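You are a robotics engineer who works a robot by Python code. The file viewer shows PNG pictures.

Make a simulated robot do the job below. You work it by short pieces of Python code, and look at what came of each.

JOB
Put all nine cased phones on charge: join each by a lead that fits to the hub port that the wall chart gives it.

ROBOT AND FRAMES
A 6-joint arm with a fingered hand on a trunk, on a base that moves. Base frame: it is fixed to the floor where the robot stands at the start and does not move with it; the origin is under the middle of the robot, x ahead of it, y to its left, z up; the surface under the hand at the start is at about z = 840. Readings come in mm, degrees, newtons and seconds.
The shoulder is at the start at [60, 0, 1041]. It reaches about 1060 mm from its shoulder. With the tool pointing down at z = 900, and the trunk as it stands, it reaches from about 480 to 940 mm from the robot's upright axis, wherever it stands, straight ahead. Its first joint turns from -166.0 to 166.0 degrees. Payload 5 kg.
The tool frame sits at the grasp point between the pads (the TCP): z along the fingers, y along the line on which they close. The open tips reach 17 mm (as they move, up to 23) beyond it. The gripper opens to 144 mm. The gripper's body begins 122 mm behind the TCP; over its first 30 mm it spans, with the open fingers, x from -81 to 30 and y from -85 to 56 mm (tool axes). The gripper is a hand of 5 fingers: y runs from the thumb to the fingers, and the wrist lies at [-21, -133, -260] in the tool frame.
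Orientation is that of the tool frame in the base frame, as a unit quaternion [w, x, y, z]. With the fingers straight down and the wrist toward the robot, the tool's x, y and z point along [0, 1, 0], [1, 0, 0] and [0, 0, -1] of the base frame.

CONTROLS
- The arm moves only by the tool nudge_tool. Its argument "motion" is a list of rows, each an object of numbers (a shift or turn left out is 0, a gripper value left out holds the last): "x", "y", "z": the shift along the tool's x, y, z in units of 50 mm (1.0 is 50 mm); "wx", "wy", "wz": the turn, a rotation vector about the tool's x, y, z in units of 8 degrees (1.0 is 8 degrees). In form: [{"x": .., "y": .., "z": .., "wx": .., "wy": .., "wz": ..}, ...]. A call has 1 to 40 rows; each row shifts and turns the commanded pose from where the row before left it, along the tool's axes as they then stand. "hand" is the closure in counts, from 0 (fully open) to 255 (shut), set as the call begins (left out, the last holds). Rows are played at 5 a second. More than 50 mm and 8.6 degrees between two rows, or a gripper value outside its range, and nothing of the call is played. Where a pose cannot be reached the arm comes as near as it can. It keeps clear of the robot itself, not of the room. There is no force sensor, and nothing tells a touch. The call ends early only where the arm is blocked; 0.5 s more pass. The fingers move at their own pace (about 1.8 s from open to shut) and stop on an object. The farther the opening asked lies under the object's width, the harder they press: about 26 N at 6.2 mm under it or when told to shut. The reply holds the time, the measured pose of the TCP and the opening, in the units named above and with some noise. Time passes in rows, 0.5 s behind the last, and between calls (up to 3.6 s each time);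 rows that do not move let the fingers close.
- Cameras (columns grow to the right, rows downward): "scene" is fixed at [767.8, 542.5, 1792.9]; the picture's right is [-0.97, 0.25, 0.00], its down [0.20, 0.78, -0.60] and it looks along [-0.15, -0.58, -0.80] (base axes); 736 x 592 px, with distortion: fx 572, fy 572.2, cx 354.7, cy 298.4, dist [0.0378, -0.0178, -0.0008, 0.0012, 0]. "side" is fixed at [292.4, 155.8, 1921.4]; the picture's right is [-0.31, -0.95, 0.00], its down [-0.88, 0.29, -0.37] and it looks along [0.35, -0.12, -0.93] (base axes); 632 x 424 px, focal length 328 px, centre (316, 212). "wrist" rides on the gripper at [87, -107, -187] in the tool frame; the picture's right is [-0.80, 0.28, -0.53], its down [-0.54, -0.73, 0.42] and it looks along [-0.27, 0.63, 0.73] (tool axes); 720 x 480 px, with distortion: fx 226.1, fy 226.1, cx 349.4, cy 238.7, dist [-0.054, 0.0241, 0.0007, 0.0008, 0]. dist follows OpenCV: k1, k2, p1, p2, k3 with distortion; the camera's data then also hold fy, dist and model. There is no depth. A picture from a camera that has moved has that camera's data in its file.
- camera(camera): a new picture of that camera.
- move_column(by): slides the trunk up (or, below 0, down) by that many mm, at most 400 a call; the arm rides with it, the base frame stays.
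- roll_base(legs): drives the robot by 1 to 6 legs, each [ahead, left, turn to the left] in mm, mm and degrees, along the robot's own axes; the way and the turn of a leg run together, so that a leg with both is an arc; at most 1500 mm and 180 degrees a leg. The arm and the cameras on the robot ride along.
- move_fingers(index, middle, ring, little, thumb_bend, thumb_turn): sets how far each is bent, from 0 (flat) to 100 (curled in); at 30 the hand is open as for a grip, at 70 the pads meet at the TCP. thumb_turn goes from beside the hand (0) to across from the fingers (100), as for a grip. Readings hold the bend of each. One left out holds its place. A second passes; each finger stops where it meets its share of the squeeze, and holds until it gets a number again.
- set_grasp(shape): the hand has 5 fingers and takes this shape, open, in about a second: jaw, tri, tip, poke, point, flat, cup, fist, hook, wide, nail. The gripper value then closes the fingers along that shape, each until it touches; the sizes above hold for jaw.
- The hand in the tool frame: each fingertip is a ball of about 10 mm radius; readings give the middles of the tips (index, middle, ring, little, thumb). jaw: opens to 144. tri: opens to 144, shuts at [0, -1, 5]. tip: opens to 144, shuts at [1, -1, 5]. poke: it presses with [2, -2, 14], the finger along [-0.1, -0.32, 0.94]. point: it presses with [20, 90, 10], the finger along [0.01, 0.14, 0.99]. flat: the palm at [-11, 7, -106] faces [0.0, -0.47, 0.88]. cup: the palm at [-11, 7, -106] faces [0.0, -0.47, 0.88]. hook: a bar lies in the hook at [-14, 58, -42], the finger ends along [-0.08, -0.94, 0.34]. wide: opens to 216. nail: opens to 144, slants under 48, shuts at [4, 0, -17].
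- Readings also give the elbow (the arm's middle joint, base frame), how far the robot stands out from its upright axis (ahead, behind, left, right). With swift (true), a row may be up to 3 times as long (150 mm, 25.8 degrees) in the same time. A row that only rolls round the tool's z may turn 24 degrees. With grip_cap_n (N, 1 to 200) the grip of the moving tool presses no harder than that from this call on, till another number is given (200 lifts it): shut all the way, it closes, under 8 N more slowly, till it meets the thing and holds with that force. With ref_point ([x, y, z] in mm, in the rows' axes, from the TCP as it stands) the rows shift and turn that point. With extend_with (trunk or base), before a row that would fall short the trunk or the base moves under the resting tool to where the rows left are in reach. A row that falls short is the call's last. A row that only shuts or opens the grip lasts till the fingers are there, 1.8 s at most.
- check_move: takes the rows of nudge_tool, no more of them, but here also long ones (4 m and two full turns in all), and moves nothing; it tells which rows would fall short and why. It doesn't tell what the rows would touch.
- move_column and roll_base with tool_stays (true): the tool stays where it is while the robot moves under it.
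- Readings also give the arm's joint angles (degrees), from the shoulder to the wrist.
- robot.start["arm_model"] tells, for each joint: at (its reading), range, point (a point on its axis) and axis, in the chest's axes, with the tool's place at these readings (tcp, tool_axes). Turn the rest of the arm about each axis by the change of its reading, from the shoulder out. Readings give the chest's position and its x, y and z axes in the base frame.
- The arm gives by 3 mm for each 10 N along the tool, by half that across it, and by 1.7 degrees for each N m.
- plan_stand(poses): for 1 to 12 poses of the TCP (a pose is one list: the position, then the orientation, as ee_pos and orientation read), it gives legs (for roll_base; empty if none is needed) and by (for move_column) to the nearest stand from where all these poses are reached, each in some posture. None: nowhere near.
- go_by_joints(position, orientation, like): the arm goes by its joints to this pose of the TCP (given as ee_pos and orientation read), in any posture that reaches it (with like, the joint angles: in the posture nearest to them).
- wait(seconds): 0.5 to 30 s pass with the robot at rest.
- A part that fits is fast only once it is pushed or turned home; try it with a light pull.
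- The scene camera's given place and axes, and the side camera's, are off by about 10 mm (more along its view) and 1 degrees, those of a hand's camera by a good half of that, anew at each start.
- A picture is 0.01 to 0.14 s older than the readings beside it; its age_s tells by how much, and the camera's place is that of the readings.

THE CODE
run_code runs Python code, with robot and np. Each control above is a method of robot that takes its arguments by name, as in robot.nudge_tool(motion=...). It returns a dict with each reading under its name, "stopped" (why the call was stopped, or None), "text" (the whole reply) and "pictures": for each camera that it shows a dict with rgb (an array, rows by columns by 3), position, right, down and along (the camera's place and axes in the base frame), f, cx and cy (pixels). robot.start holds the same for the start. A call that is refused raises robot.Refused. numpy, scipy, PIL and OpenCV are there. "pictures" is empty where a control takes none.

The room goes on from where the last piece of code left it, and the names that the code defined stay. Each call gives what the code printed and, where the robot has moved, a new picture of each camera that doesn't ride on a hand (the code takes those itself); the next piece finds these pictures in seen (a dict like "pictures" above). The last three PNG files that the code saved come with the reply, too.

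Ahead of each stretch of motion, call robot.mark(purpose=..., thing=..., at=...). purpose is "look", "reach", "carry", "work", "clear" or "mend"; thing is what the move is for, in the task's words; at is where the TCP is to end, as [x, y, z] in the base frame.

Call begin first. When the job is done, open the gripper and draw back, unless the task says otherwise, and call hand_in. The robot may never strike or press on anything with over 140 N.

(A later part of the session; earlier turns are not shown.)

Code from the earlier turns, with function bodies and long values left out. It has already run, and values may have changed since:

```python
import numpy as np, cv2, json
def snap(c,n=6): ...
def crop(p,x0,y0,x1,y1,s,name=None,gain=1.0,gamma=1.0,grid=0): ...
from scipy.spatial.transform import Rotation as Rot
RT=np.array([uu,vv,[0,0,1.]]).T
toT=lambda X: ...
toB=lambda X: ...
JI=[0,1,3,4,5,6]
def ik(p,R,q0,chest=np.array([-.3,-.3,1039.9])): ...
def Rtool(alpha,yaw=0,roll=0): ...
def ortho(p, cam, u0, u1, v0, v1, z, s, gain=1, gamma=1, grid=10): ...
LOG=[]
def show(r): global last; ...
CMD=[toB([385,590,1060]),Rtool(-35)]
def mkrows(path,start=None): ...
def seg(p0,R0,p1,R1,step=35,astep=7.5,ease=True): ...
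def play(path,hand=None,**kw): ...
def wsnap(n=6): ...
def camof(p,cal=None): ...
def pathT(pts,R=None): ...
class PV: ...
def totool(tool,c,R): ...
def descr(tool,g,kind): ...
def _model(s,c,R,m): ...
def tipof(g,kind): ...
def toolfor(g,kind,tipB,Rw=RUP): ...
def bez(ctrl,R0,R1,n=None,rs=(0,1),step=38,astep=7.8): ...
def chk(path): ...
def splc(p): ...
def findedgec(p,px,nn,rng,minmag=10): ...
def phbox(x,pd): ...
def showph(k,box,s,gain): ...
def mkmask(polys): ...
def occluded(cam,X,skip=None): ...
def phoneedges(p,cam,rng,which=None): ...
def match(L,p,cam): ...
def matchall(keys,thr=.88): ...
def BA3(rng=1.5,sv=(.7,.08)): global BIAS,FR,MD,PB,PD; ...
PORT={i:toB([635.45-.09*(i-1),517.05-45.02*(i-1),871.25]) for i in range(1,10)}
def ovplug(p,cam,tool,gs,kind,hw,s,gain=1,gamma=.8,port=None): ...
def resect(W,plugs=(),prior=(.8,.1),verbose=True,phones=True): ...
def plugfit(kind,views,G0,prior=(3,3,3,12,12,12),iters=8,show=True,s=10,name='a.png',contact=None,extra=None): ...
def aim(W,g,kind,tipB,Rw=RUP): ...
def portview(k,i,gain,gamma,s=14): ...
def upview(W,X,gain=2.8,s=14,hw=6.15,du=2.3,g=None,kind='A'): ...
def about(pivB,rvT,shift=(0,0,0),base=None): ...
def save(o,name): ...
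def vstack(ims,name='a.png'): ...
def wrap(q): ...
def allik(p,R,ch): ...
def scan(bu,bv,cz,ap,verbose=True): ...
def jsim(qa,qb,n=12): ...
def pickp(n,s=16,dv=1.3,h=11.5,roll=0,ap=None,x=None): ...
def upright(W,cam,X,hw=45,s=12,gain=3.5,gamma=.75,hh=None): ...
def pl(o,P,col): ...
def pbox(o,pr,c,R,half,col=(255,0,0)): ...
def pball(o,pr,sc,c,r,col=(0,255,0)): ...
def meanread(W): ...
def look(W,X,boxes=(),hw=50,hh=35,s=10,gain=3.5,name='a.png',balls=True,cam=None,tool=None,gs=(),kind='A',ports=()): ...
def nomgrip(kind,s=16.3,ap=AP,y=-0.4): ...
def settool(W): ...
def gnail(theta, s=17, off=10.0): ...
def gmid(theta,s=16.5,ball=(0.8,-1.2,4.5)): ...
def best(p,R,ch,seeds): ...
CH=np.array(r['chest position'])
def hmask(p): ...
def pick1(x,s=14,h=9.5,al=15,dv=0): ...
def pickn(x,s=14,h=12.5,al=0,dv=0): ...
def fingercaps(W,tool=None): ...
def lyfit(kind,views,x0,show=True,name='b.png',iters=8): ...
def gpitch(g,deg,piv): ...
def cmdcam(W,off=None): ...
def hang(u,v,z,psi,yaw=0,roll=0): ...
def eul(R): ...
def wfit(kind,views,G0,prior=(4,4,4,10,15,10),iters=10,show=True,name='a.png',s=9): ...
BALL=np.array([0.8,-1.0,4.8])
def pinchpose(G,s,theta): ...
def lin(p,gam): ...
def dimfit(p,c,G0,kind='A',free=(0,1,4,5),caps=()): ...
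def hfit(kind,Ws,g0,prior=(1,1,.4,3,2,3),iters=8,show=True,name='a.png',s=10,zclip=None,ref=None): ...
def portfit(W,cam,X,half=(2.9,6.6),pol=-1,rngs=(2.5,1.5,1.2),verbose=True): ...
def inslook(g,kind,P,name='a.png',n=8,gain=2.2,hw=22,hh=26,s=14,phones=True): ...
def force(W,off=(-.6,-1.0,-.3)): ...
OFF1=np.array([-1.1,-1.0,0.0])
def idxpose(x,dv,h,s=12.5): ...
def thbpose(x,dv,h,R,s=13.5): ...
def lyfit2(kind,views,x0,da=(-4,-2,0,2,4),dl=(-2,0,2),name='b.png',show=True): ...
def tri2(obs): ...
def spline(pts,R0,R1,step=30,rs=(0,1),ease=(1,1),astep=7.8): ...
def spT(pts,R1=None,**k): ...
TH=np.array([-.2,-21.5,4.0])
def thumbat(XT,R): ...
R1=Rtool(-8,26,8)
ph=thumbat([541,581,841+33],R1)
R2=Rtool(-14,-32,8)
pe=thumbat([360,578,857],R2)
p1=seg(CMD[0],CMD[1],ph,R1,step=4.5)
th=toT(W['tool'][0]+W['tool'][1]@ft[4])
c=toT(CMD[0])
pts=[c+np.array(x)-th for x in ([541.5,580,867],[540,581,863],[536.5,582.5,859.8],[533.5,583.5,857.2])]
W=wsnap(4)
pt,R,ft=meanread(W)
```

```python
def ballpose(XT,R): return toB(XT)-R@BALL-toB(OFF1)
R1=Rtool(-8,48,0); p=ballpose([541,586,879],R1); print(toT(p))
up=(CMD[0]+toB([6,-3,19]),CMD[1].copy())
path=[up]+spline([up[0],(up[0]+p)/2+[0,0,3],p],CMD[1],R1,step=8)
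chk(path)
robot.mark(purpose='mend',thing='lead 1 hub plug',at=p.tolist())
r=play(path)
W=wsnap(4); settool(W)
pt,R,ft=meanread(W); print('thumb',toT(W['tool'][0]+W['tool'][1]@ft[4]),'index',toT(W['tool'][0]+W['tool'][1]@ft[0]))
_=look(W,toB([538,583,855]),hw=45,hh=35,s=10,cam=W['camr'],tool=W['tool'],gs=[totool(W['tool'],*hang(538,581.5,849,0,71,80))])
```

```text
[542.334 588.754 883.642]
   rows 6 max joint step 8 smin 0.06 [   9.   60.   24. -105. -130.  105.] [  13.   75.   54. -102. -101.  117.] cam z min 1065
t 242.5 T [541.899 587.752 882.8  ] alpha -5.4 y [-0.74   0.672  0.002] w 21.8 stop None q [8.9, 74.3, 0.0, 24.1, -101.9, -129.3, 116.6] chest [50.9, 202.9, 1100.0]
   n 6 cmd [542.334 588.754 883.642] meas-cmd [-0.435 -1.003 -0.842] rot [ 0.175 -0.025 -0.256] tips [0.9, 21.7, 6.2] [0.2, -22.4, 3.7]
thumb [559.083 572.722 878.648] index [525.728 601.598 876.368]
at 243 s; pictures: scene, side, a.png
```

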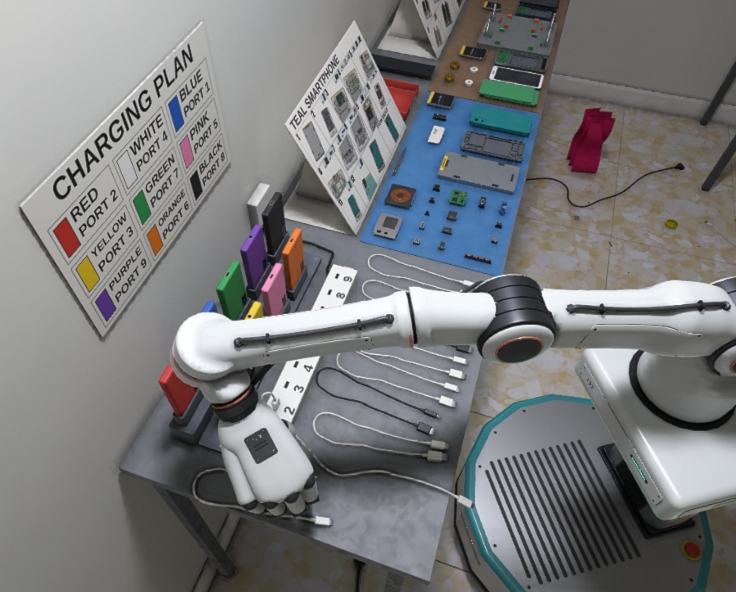

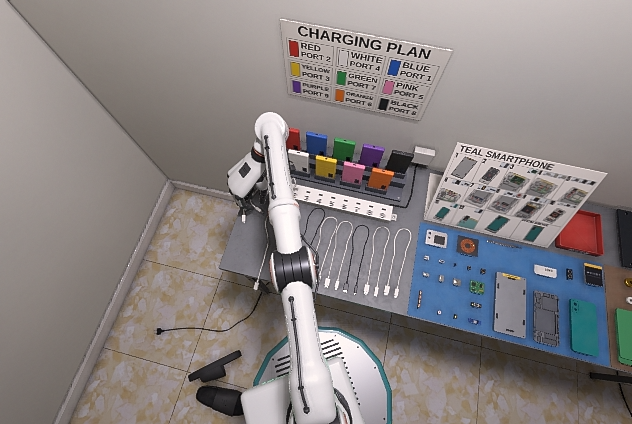

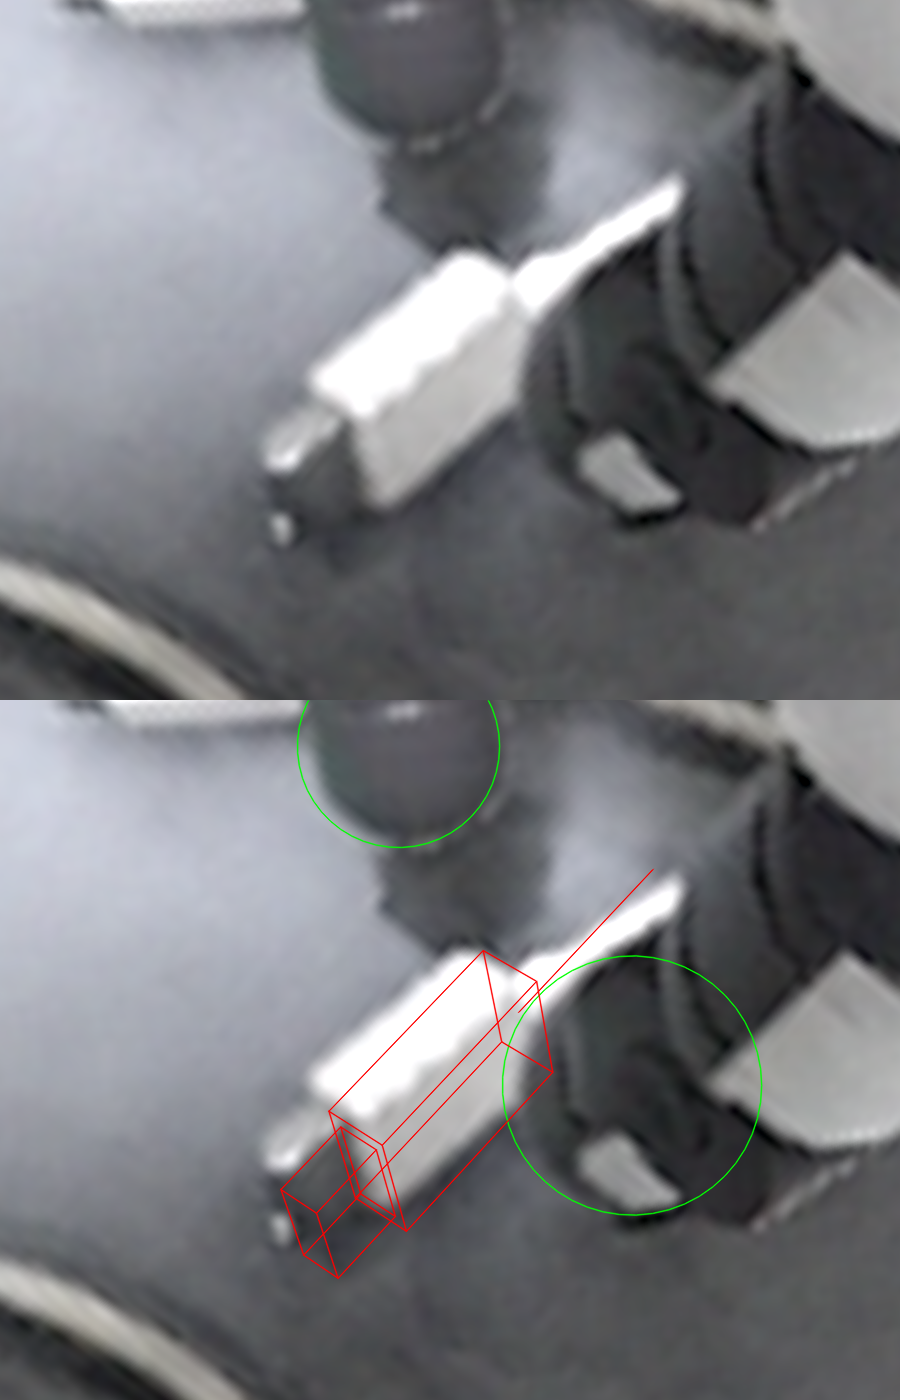

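```python
G=wfit('A',[(W,W['camr'])],hang(535.5,583,849,0,62,80),prior=(4,4,1,6,10,10),name='b.png',s=10)
c=toT(G[0]); ax=toT(G[1][:,0]); b=c+ax*2.5; b[2]=841+12.8
R1=Rtool(-4,46,0); p=toB(b)-R1@BALL-(W['tool'][0]-CMD[0]); print(toT(p))
chk(seg(CMD[0],CMD[1],p,R1,step=10))
```

```text
wfit A c [535.542 581.769 848.971] psi,yaw,roll [-5.349 67.366 68.886] cost 2.22 sd [0.087 0.184 0.124 0.354 0.215 0.242]
[535.928 586.039 859.837]
   rows 4 max joint step 7 smin 0.09 [   9.   65.   30. -112. -124.   98.] [  10.   71.   45. -105. -110.  112.] cam z min 1052
at 243 s; pictures: b.png
```

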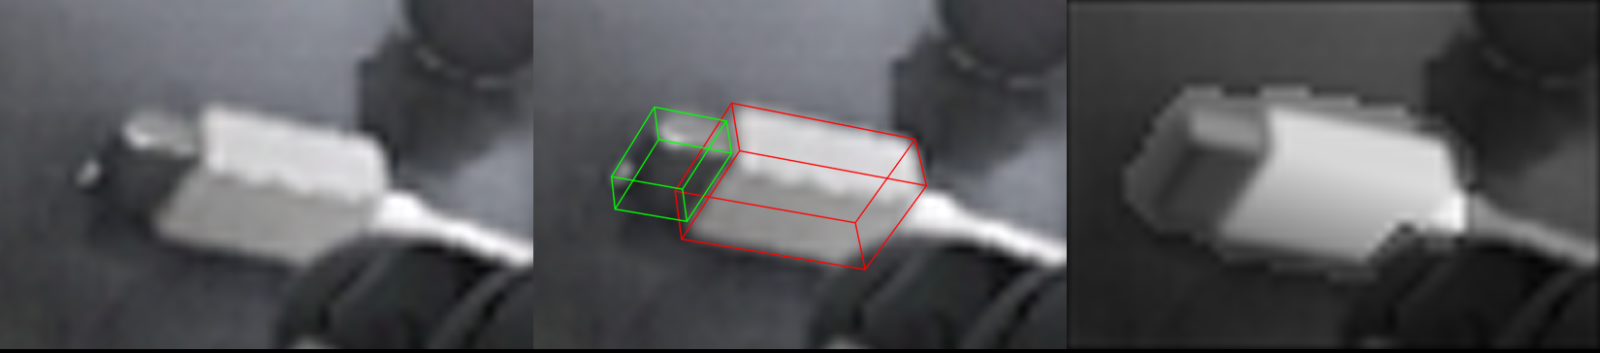

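```python
robot.mark(purpose='mend',thing='lead 1 hub plug',at=p.tolist())
r=play(seg(CMD[0],CMD[1],p,R1,step=10))
r=play([tuple(CMD)]*2,hand=255,grip_cap_n=8)
W=wsnap(4); settool(W)
pt,R,ft=meanread(W); print('thumb',toT(W['tool'][0]+W['tool'][1]@ft[4]),'index',toT(W['tool'][0]+W['tool'][1]@ft[0]))
_=look(W,toB([536,583,852]),hw=45,hh=35,s=10,cam=W['camr'],tool=W['tool'])
```

```text
t 243.8 T [536.036 585.032 859.   ] alpha -2.7 y [-0.721  0.693  0.002] w 21.8 stop None q [9.6, 64.5, 0.0, 45.1, -112.4, -109.3, 97.8] chest [50.7, 202.9, 1100.0]
   n 4 cmd [535.928 586.039 859.837] meas-cmd [ 0.107 -1.007 -0.837] rot [ 0.212 -0.074  0.097] tips [0.9, 21.7, 6.2] [0.2, -22.4, 3.7]
t 245.8 T [536.885 586.296 858.3  ] alpha -2.7 y [-0.721  0.693  0.002] w 5.2 stop None q [9.6, 64.4, 0.0, 45.1, -112.4, -109.4, 97.9] chest [50.8, 202.9, 1100.0]
   n 2 cmd [535.928 586.039 859.837] meas-cmd [ 0.957  0.257 -1.537] rot [ 0.212 -0.074  0.097] tips [1.7, 11.6, 5.8] [1.2, -14.2, 3.6]
thumb [545.564 573.589 855.895] index [526.551 591.043 853.752]
at 246 s; pictures: scene, side, a.png
```

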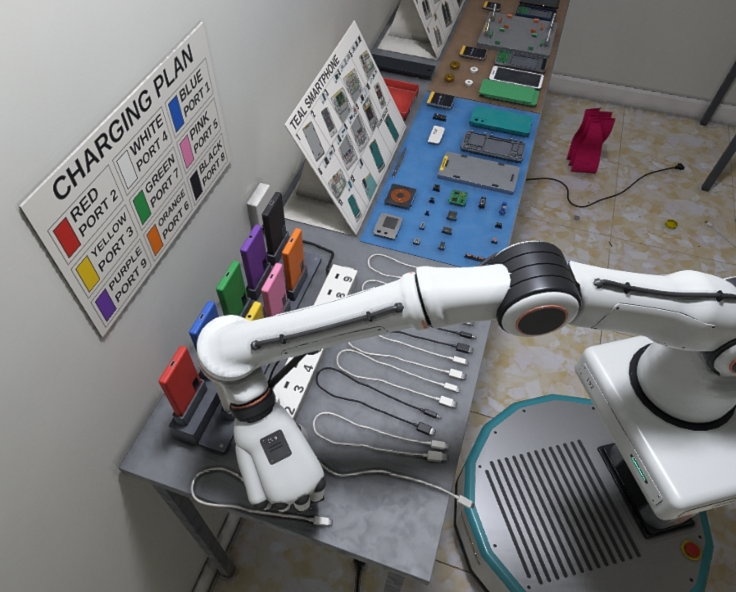

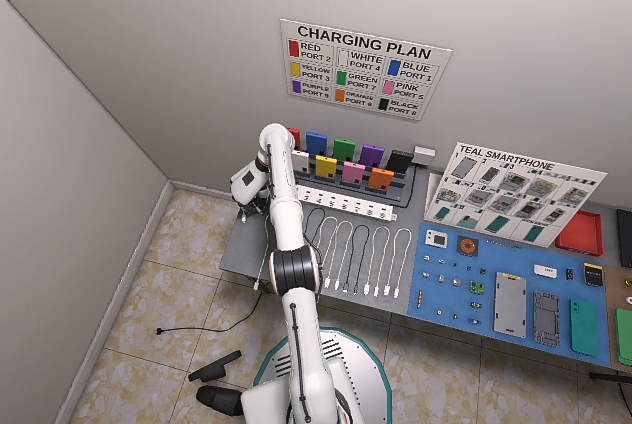

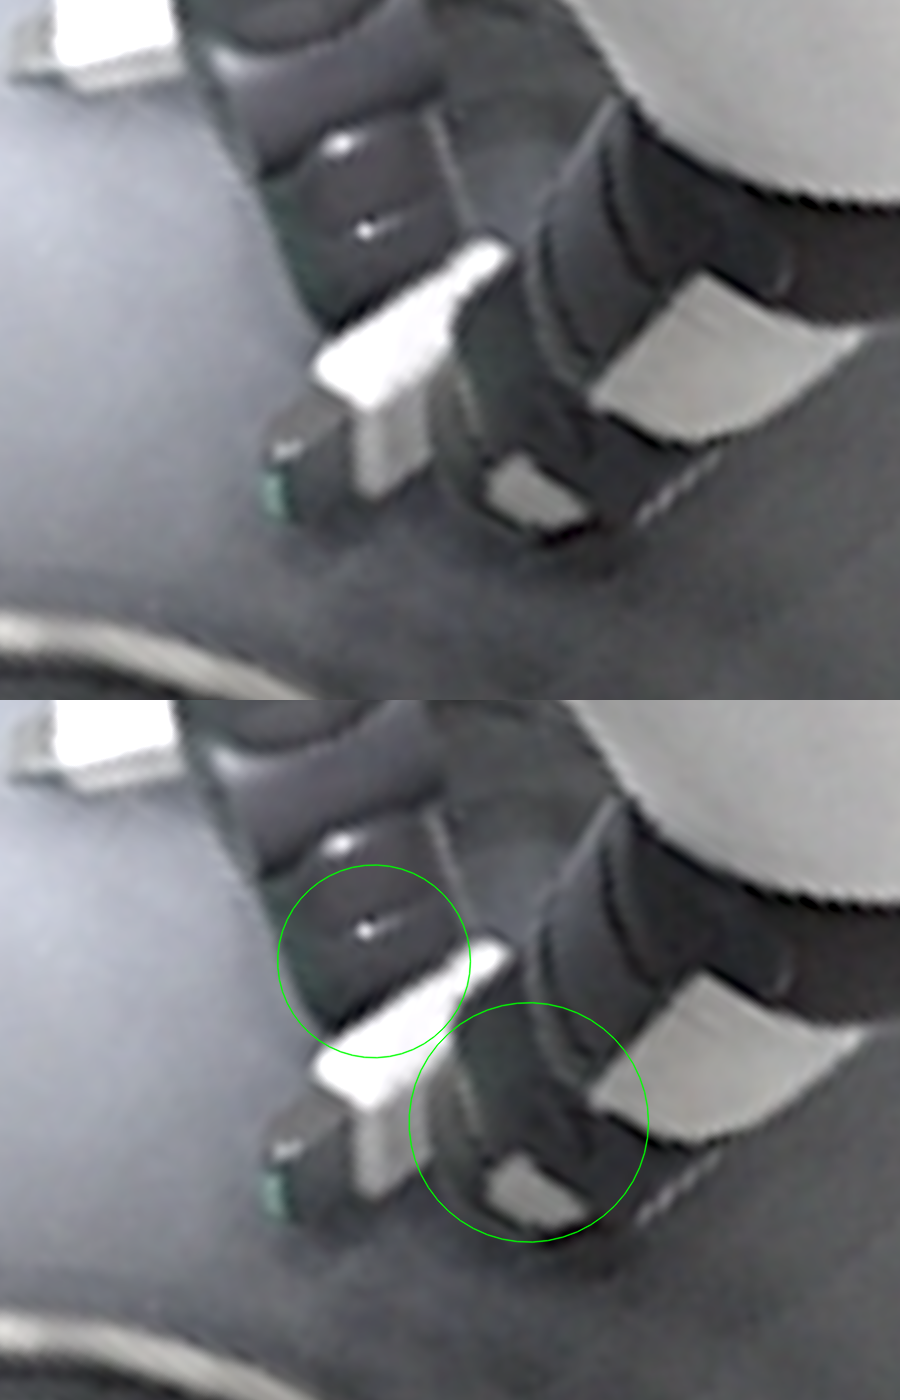

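```python
R1=Rtool(-6,-6,24); pe=ballpose([280,582,847.5],R1); print(toT(pe))
Rm=Rtool(-6,-4,4); pm=ballpose([340,580,857],Rm)
c=toT(CMD[0])
pa=spline([CMD[0],toB(c+[-20,-3,4]),ballpose([440,578,859],Rm),pm],CMD[1],Rm,step=26,ease=(1,0),rs=(0,.8))
pb=spline([pm,ballpose([300,581,855],R1),pe],Rm,R1,step=20,ease=(0,1))
chk(pa+pb)
robot.mark(purpose='mend',thing='lead 1 hub plug',at=pe.tolist())
r=play(pa+pb)
S=snap('scene',4);W=wsnap(4); settool(W)
_=look(W,None,hw=45,hh=35,s=10,cam=W['camr'],tool=W['tool']); save(ortho(S,camof(S),250,720,440,680,843,3,grid=20),'b.png')
```

```text
[282.286 581.876 852.191]
   rows 15 max joint step 13 smin 0.20 [   6.   21.   51. -115. -105.   45.] [ 12.  61. 138. -62. -47.  96.] cam z min 987
t 249.6 T [281.852 581.433 851.1  ] alpha -4.1 y [0.096 0.909 0.406] w 6.1 stop None q [12.4, 24.0, 0.0, 137.5, -62.0, -66.1, 45.3] chest [50.3, 203.3, 1102.6]
   n 15 cmd [282.286 581.876 852.191] meas-cmd [-0.434 -0.443 -1.091] rot [-0.039  0.204  0.046] tips [1.7, 11.6, 5.8] [0.2, -14.2, 4.0]
at 252 s; pictures: scene, side, a.png, b.png
```

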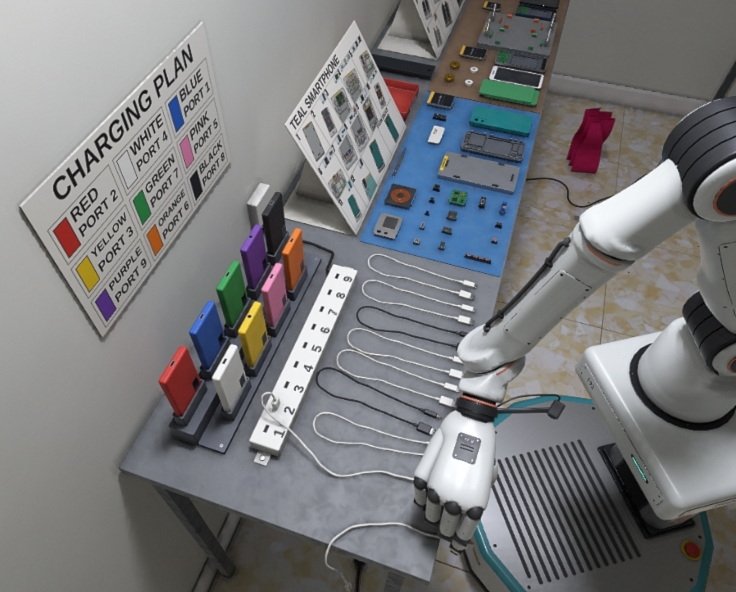

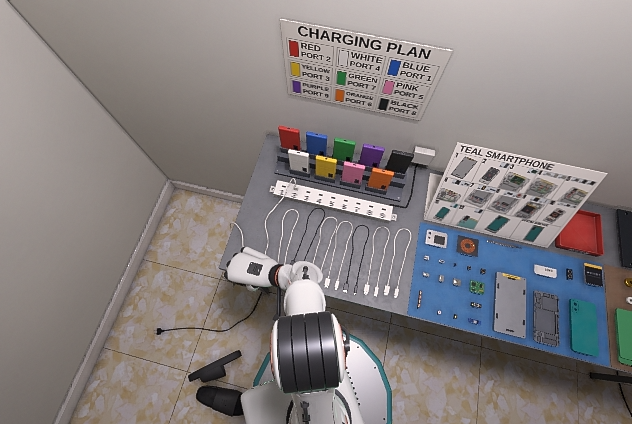

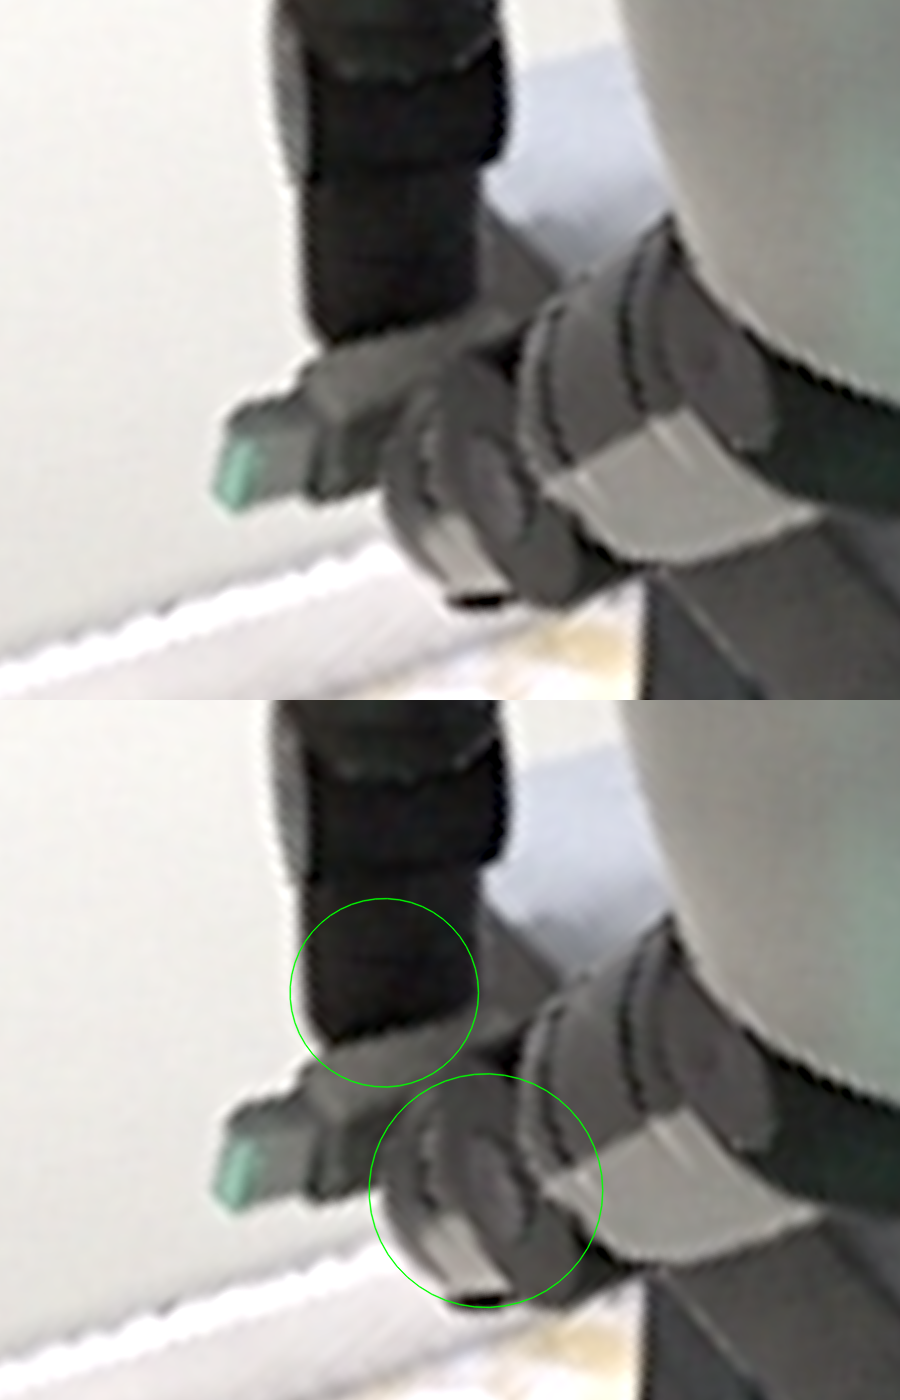

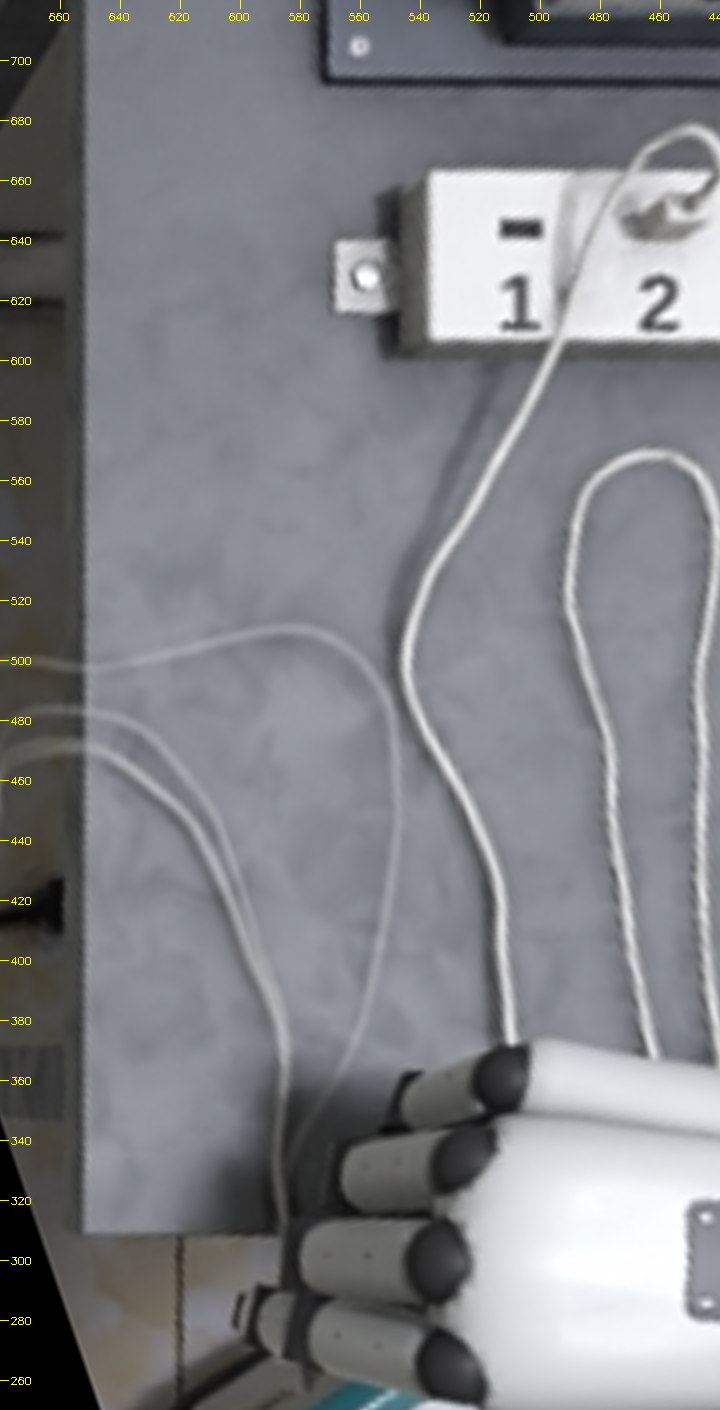

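```python
best=None
for dz in (4,6.5):
  for ps in (0,10):
    Rg=np.array([[-1,0,0],[0,0,-1.],[0,-1,0]]).T@Rot.from_euler('z',ps,degrees=True).as_matrix()
    g0=(np.array([3.3,-1,4.8+dz]),Rg)
    g=hfit('A',[W],g0,prior=(3,3,1,8,8,10),name='b.png')
    print(g[0],g[1].round(2).tolist())
print(np.linalg.det(Rg))
save(crop(S,300,480,480,592,7),'c.png')
```

```text
hfit d [ 0.563  1.059  0.235 -7.932  6.419  3.456] cost 1.37 tip [23.469 -3.649  8.833] balls [  2.6   3.6 -12.2] [ 1.2  1.8 13.6]
[ 2.737 -1.235  7.741] [[-0.99, 0.07, -0.11], [0.12, 0.13, -0.98], [-0.05, -0.99, -0.14]]
hfit d [ 0.931  0.218 -0.13  -6.976  6.405 -5.681] cost 1.37 tip [23.156 -3.067  9.845] balls [  2.2   4.1 -11.9] [ 1.1  2.5 14. ]
[ 2.421 -0.87   8.424] [[-0.99, 0.08, -0.1], [0.11, 0.13, -0.99], [-0.07, -0.99, -0.13]]
hfit d [ 1.161  1.734 -0.766 -8.117  6.909  2.844] cost 1.41 tip [22.861 -2.812 10.419] balls [  2.    5.3 -11. ] [ 0.4  3.5 14.8]
[ 2.139 -0.234  9.566] [[-0.99, 0.06, -0.12], [0.12, 0.14, -0.98], [-0.04, -0.99, -0.14]]
hfit d [ 1.561  1.916 -0.566 -7.536  6.548 -5.645] cost 1.42 tip [22.826 -2.672 10.562] balls [  1.9   4.9 -11.3] [ 0.8  3.  14.5]
[ 2.095 -0.434  9.142] [[-0.99, 0.08, -0.1], [0.11, 0.14, -0.98], [-0.07, -0.99, -0.14]]
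1.0000000000000002
at 252 s; pictures: b.png, c.png
```

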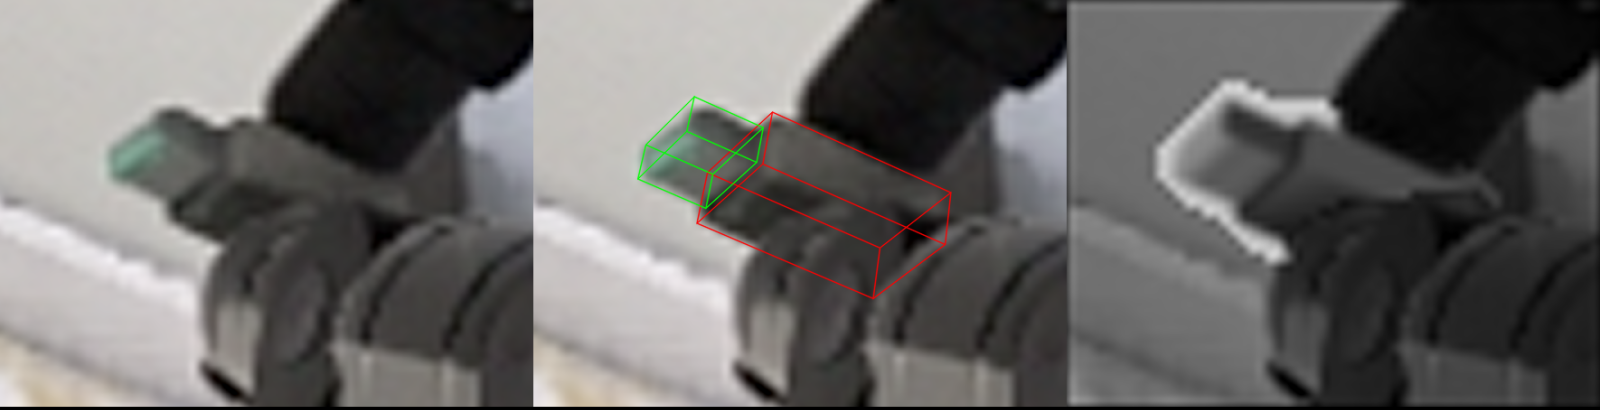

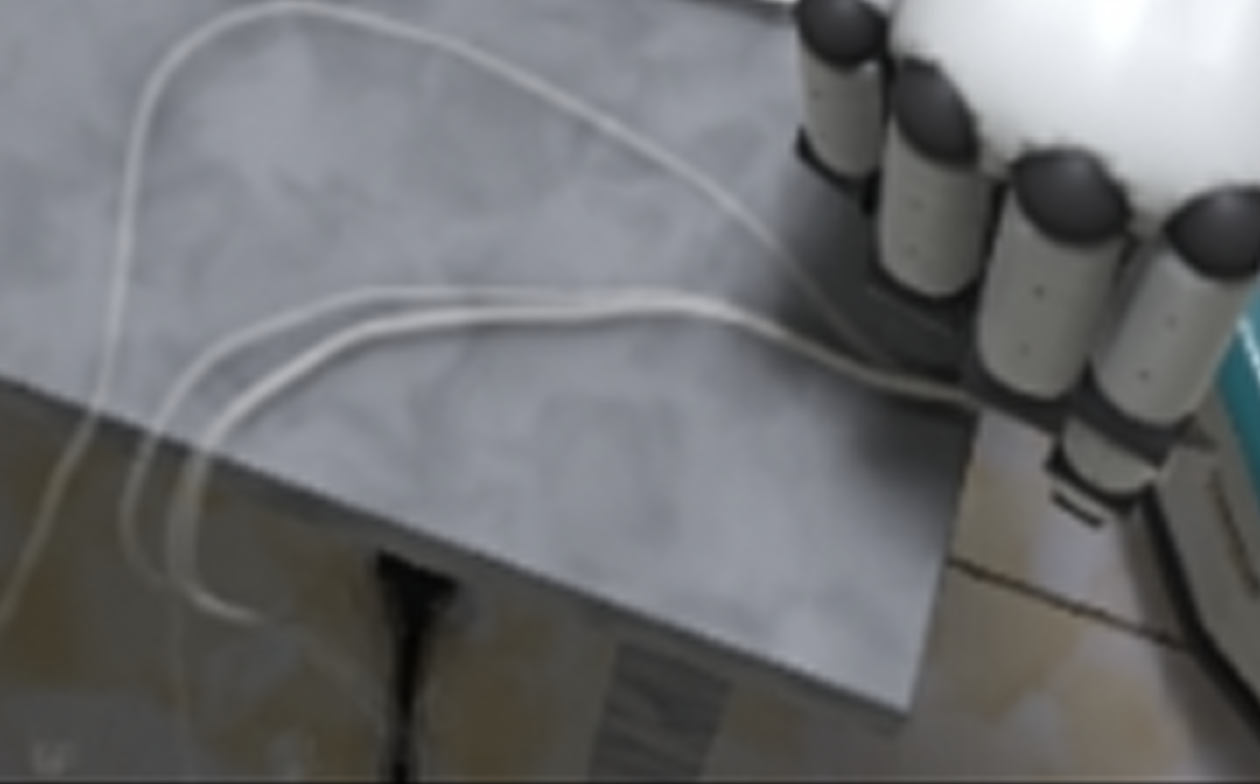

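```python
gA=g
def pivg(g,deg):
    Q=Rot.from_euler('y',-deg,degrees=True).as_matrix(); b=np.array([1,-1.3,4.9]); return b+Q@(g[0]-b),Q@g[1]
def trace(path,every=3):
    q=np.array(last['joint angles'],float)
    for i,(p,R) in enumerate(path):
        qn,e,s=ik(p,R,q,CH); st=np.abs(qn-q).max(); q=qn
        if i%every==0 or i==len(path)-1: print('  ',i,toT(p).round(),q[JI].round(),'e',np.round(e,2),'s %.2f step %.0f'%(s,st))
g45=pivg(gA,42); print(g45[1].round(2))
Rw=RT@np.array([[0,0,1.],[0,1,0],[-1,0,0]]).T; print(np.linalg.det(Rw))
pi_,Ri=toolfor(g45,'A',PORT[1]+[0,0,8],Rw); print(toT(pi_),(RT.T@Ri).round(2))
Ra=Rtool(15,-15,10)
pa=spline([CMD[0],toB([340,620,950]),toB([400,670,1150]),toB([400,670,1290]),toB([370,600,1300])],CMD[1],Ra,step=40)
pb=spline([pa[-1][0],toB([450,600,1200]),toB([580,570,1020]),pi_],Ra,Ri,step=35)
trace(pa+pb,2)
print(PORT.keys() if isinstance(PORT,dict) else len(PORT), toT(PORT[1]))
```

```text
[[-0.69  0.72  0.02]
 [ 0.11  0.14 -0.98]
 [-0.71 -0.68 -0.17]]
0.9999999999999999
[634.345 523.81  905.762] [[-0.02  0.98  0.17]
 [ 0.72  0.14 -0.68]
 [-0.69  0.11 -0.71]]
   0 [291. 587. 865.] [ 12.  22. 137. -63. -64.  48.] e 0.0 s 0.35 step 2
   2 [315. 603. 904.] [ 10.  17. 134. -68. -60.  55.] e 0.0 s 0.34 step 4
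   4 [344. 623. 958.] [  7.  11. 129. -76. -54.  66.] e 0.0 s 0.31 step 6
   6 [ 371.  642. 1025.] [  4.   6. 122. -89. -48.  81.] e 0.0 s 0.29 step 8
   8 [ 391.  660. 1099.] [   1.    2.  114. -105.  -45.  100.] e 0.0 s 0.27 step 10
   10 [ 403.  675. 1176.] [  -2.    0.  103. -123.  -46.  121.] e 0.0 s 0.28 step 10
   12 [ 407.  683. 1248.] [  -5.   -0.   93. -135.  -52.  138.] e 0.0 s 0.30 step 8
   14 [ 394.  656. 1298.] [  -5.   -4.   90. -141.  -58.  147.] e 0.0 s 0.32 step 3
   16 [ 376.  614. 1301.] [  -4.  -11.   96. -141.  -59.  146.] e 0.0 s 0.32 step 3
   18 [ 379.  600. 1289.] [  -3.  -12.   99. -144.  -57.  146.] e 0.0 s 0.30 step 2
   20 [ 406.  601. 1256.] [  -4.  -10.  101. -153.  -50.  150.] e 0.0 s 0.28 step 5
   22 [ 441.  601. 1212.] [  -7.   -6.  103. -169.  -42.  163.] e 0.0 s 0.25 step 9
   24 [ 481.  597. 1161.] [  -9.    0.  103. -193.  -37.  187.] e 0.0 s 0.23 step 13
   26 [ 522.  590. 1106.] [ -11.   10.  101. -216.  -41.  215.] e 0.0 s 0.25 step 14
   28 [ 561.  578. 1051.] [ -12.   21.   96. -228.  -50.  237.] e 0.0 s 0.29 step 9
   30 [593. 563. 997.] [ -12.   31.   90. -232.  -59.  250.] e 0.0 s 0.32 step 6
   32 [615. 544. 951.] [ -11.   40.   84. -232.  -66.  258.] e 0.0 s 0.33 step 4
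   34 [630. 529. 917.] [ -10.   47.   79. -232.  -71.  263.] e 0.0 s 0.32 step 3
   35 [634. 524. 906.] [ -10.   49.   78. -232.  -72.  264.] e 0.0 s 0.32 step 2
dict_keys([1, 2, 3, 4, 5, 6, 7, 8, 9]) [635.45 517.05 871.25]
at 252 s; pictures: none, as the robot has not moved
```

```python
Ra=Rtool(-5,-5,2); Rb=Rtool(-44,-5,2)
pa=spline([CMD[0],ballpose([288,584,857],Rtool(-6,-6,16)),ballpose([330,587,860],Ra),ballpose([362,588,854.3],Ra)],CMD[1],Ra,step=20,rs=(0,.7))
pb=[]
for t in np.linspace(0,1,8)[1:]:
    R=Rtool(-5-39*t,-5,2); pb.append((ballpose([362-20*t,588,854.0],R),R))
trace(pa+pb,3)
robot.mark(purpose='mend',thing='lead 1 hub plug',at=pb[-1][0].tolist())
r=play(pa+pb)
W=wsnap(3); settool(W)
pt,R,ft=meanread(W); print('thumb',toT(W['tool'][0]+W['tool'][1]@ft[4]),'index',toT(W['tool'][0]+W['tool'][1]@ft[0]))
_=look(W,None,hw=45,hh=35,s=10,cam=W['camr'],tool=W['tool'],gs=[gA,pivg(gA,39)])
```

```text
0 [288. 584. 860.] [ 11.  21. 137. -66. -61.  49.] e 0.0 s 0.34 step 5
   3 [340. 589. 864.] [   4.   21.  122. -102.  -44.   81.] e 0.0 s 0.27 step 12
   6 [362. 590. 859.] [   7.   27.  114. -105.  -51.   90.] e 0.0 s 0.32 step 7
   9 [355. 590. 858.] [  10.   37.  103. -104.  -70.  107.] e 0.0 s 0.38 step 6
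   12 [347. 590. 857.] [ 12.  48.  92. -98. -89. 123.] e 0.0 s 0.37 step 6
t 255.0 T [347.287 589.449 857.7  ] alpha -43.6 y [0.086 0.996 0.034] w 6.2 stop None q [12.5, 47.5, 0.0, 91.6, -98.0, -88.8, 123.0] chest [51.2, 203.0, 1100.6]
   n 13 cmd [347.073 589.554 856.93 ] meas-cmd [ 0.213 -0.105  0.77 ] rot [-0.067 -0.173  0.033] tips [1.7, 11.6, 5.8] [0.2, -14.2, 4.0]
thumb [344.74  574.099 854.905] index [344.581 599.997 855.537]
at 256 s; pictures: scene, side, a.png
```

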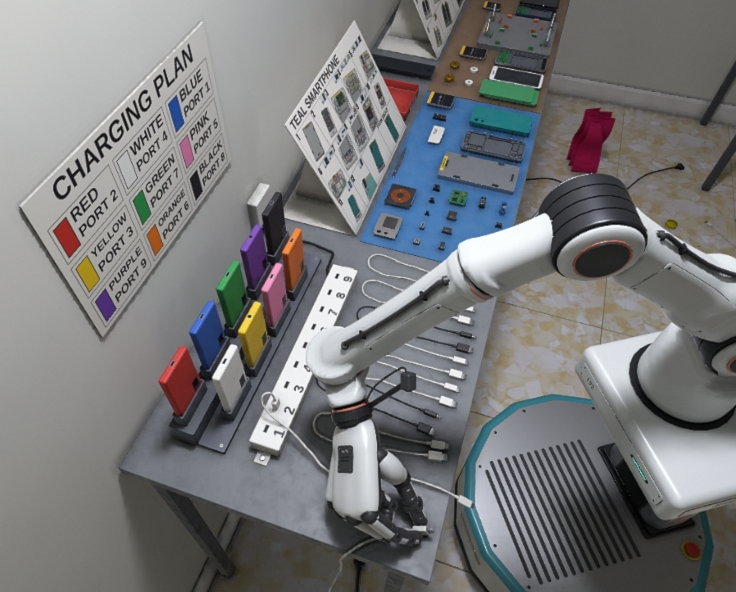

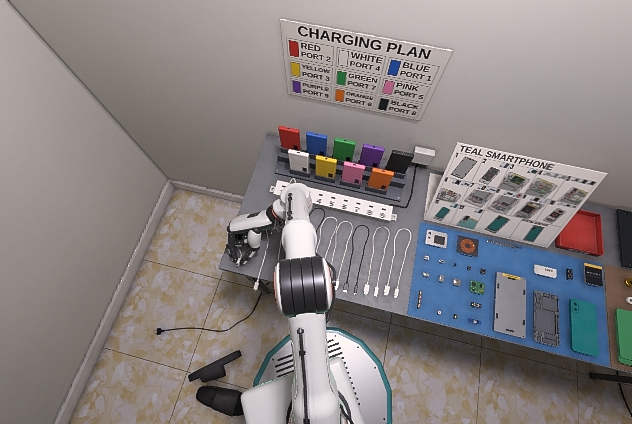

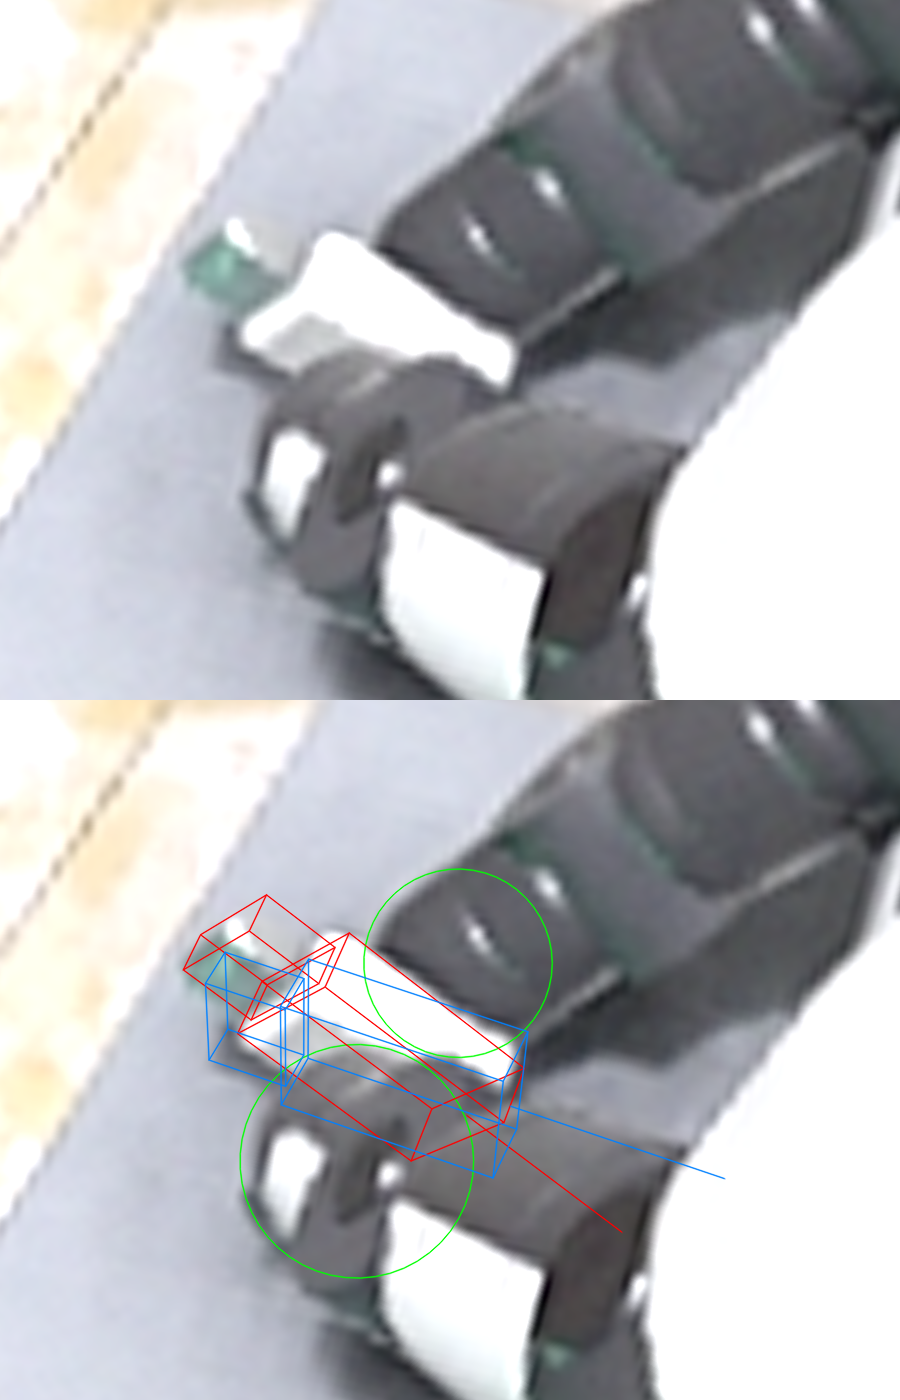

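```python
for d in (8,20):
    g=hfit('A',[W],pivg(gA,d),prior=(3,3,1,8,8,15),name='b.png'); print(g[0],g[1].round(2).tolist(),'theta %.0f'%np.degrees(np.arccos(-g[1][2,0]))); descr(W['tool'],g,'A')
S=snap('scene',2); save(crop(S,320,470,470,592,8),'c.png')
```

```text
hfit d [-1.118  0.72   0.007 -3.182  4.307 -4.465] cost 1.65 tip [23.201 -3.959 11.202] balls [  3.4   5.2 -10.8] [ 0.7  1.5 14.7]
[ 2.738 -0.462  8.786] [[-0.98, 0.15, -0.14], [0.17, 0.2, -0.97], [-0.12, -0.97, -0.22]] theta 83
   centre [340.767 588.27  853.689] tip [324.069 585.737 866.   ] axis [ 79.9  12.1 -58.9] wide [57.6 12.6 80.8]
hfit d [ -1.631   1.269  -0.05   -0.816   5.062 -14.588] cost 1.71 tip [23.012 -3.584 11.864] balls [  3.1   4.9 -10.9] [ 0.9  1.7 14.7]
[ 2.589 -0.386  8.785] [[-0.98, 0.17, -0.12], [0.15, 0.18, -0.97], [-0.15, -0.97, -0.21]] theta 82
   centre [340.881 588.34  853.588] tip [323.781 586.157 865.405] axis [ 81.8  10.4 -56.5] wide [55.6 10.9 82.4]
at 258 s; pictures: b.png, c.png
```

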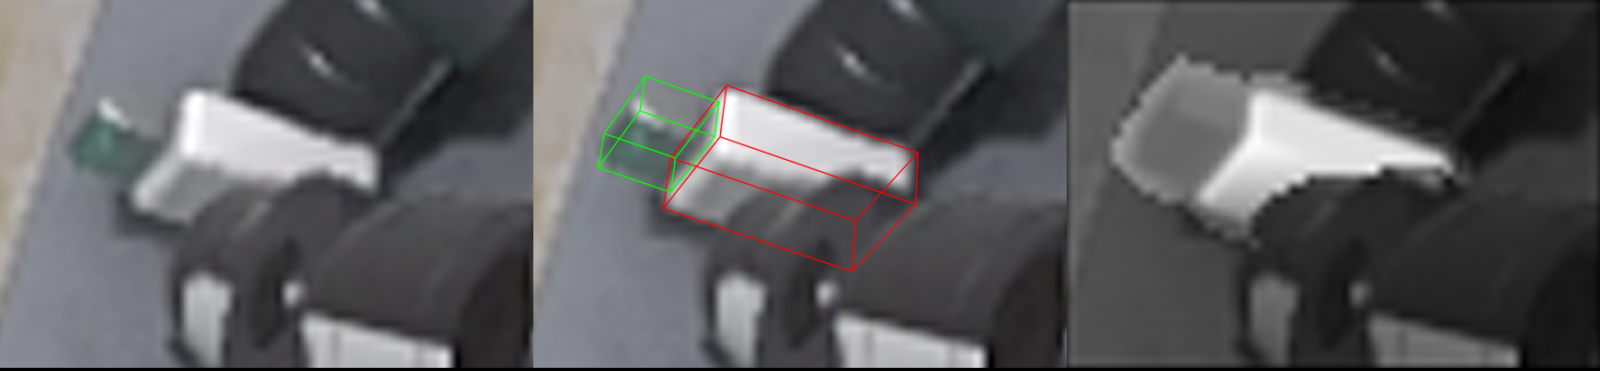

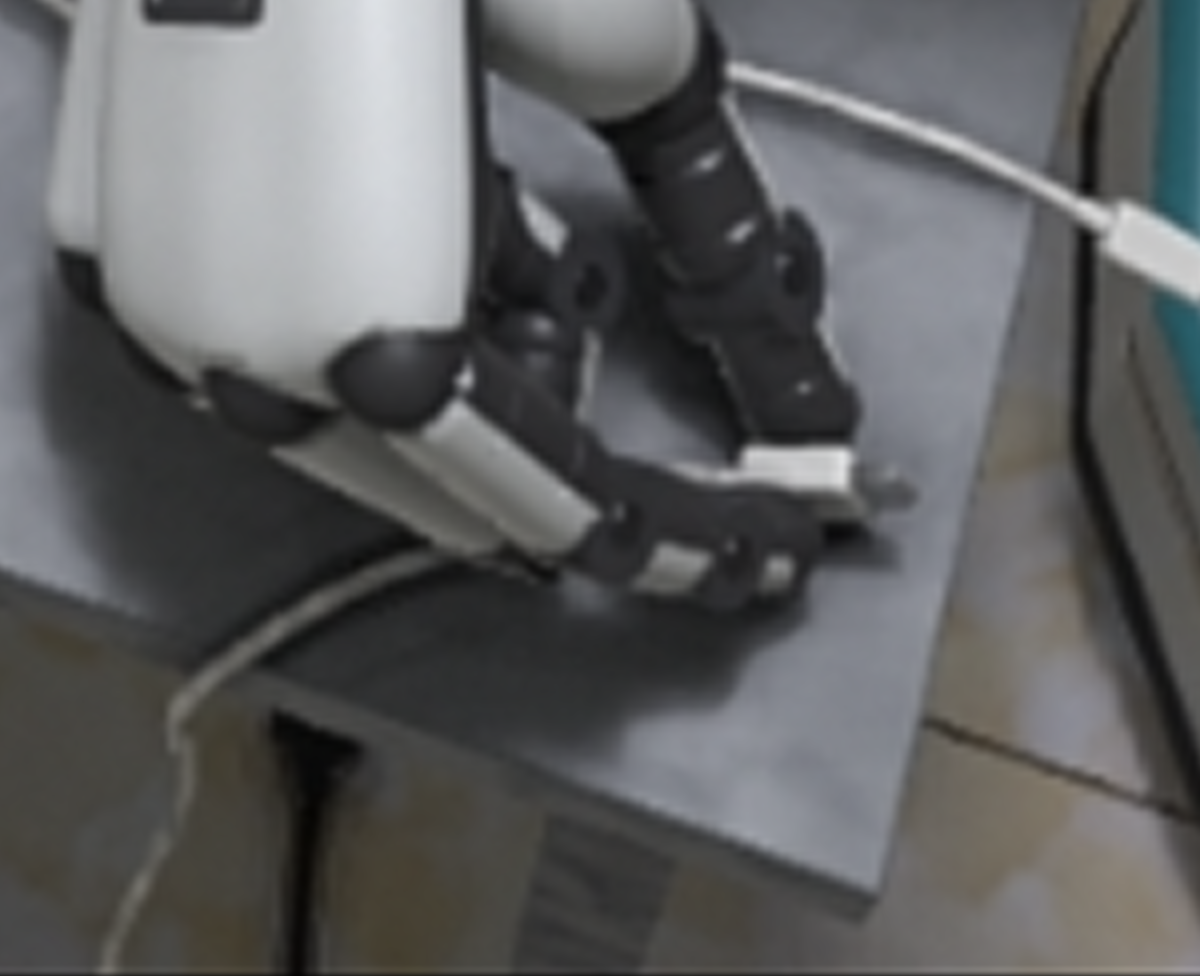

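```python
p1=spT([[352,602,910],[370,645,1050],[380,672,1220],[378,668,1300],[360,620,1316],[335,578,1314]],Rtool(2,-5,2),step=36,rs=(0,.45))
trace(p1,4)
robot.mark(purpose='mend',thing='lead 1',at=p1[-1][0].tolist())
r=play(p1+[p1[-1]]*2)
S=snap('scene',1);W=wsnap(1); save(crop(W,60,150,420,420,3.5,gain=1.6,gamma=.8),'a.png'); save(crop(S,300,380,520,592,5),'b.png')
```

```text
0 [348. 592. 871.] [ 12.  45.  93. -99. -87. 123.] e 0.0 s 0.38 step 3
   4 [358. 617. 958.] [   7.   27.  100. -106.  -75.  120.] e 0.0 s 0.39 step 5
   8 [ 373.  652. 1080.] [  -2.    9.  102. -124.  -58.  124.] e 0.0 s 0.35 step 5
   12 [ 380.  671. 1214.] [  -4.    7.   85. -129.  -73.  143.] e 0.0 s 0.34 step 5
   16 [ 369.  643. 1313.] [  -2.    6.   72. -125.  -89.  155.] e 0.0 s 0.30 step 3
   20 [ 335.  578. 1314.] [   3.   -5.   84. -122.  -91.  151.] e 0.0 s 0.35 step 2
t 263.0 T [ 335.613  577.851 1312.6  ] alpha 2.0 y [0.088 0.995 0.036] w 6.4 stop None q [2.8, -4.4, 0.0, 84.0, -121.9, -90.9, 150.3] chest [48.3, 204.0, 1101.1]
   n 23 cmd [ 335.  578. 1314.] meas-cmd [ 0.613 -0.149 -1.4  ] rot [ 0.098  0.162 -0.03 ] tips [1.7, 11.6, 5.8] [0.0, -14.0, 4.3]
at 264 s; pictures: scene, side, a.png, b.png
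```

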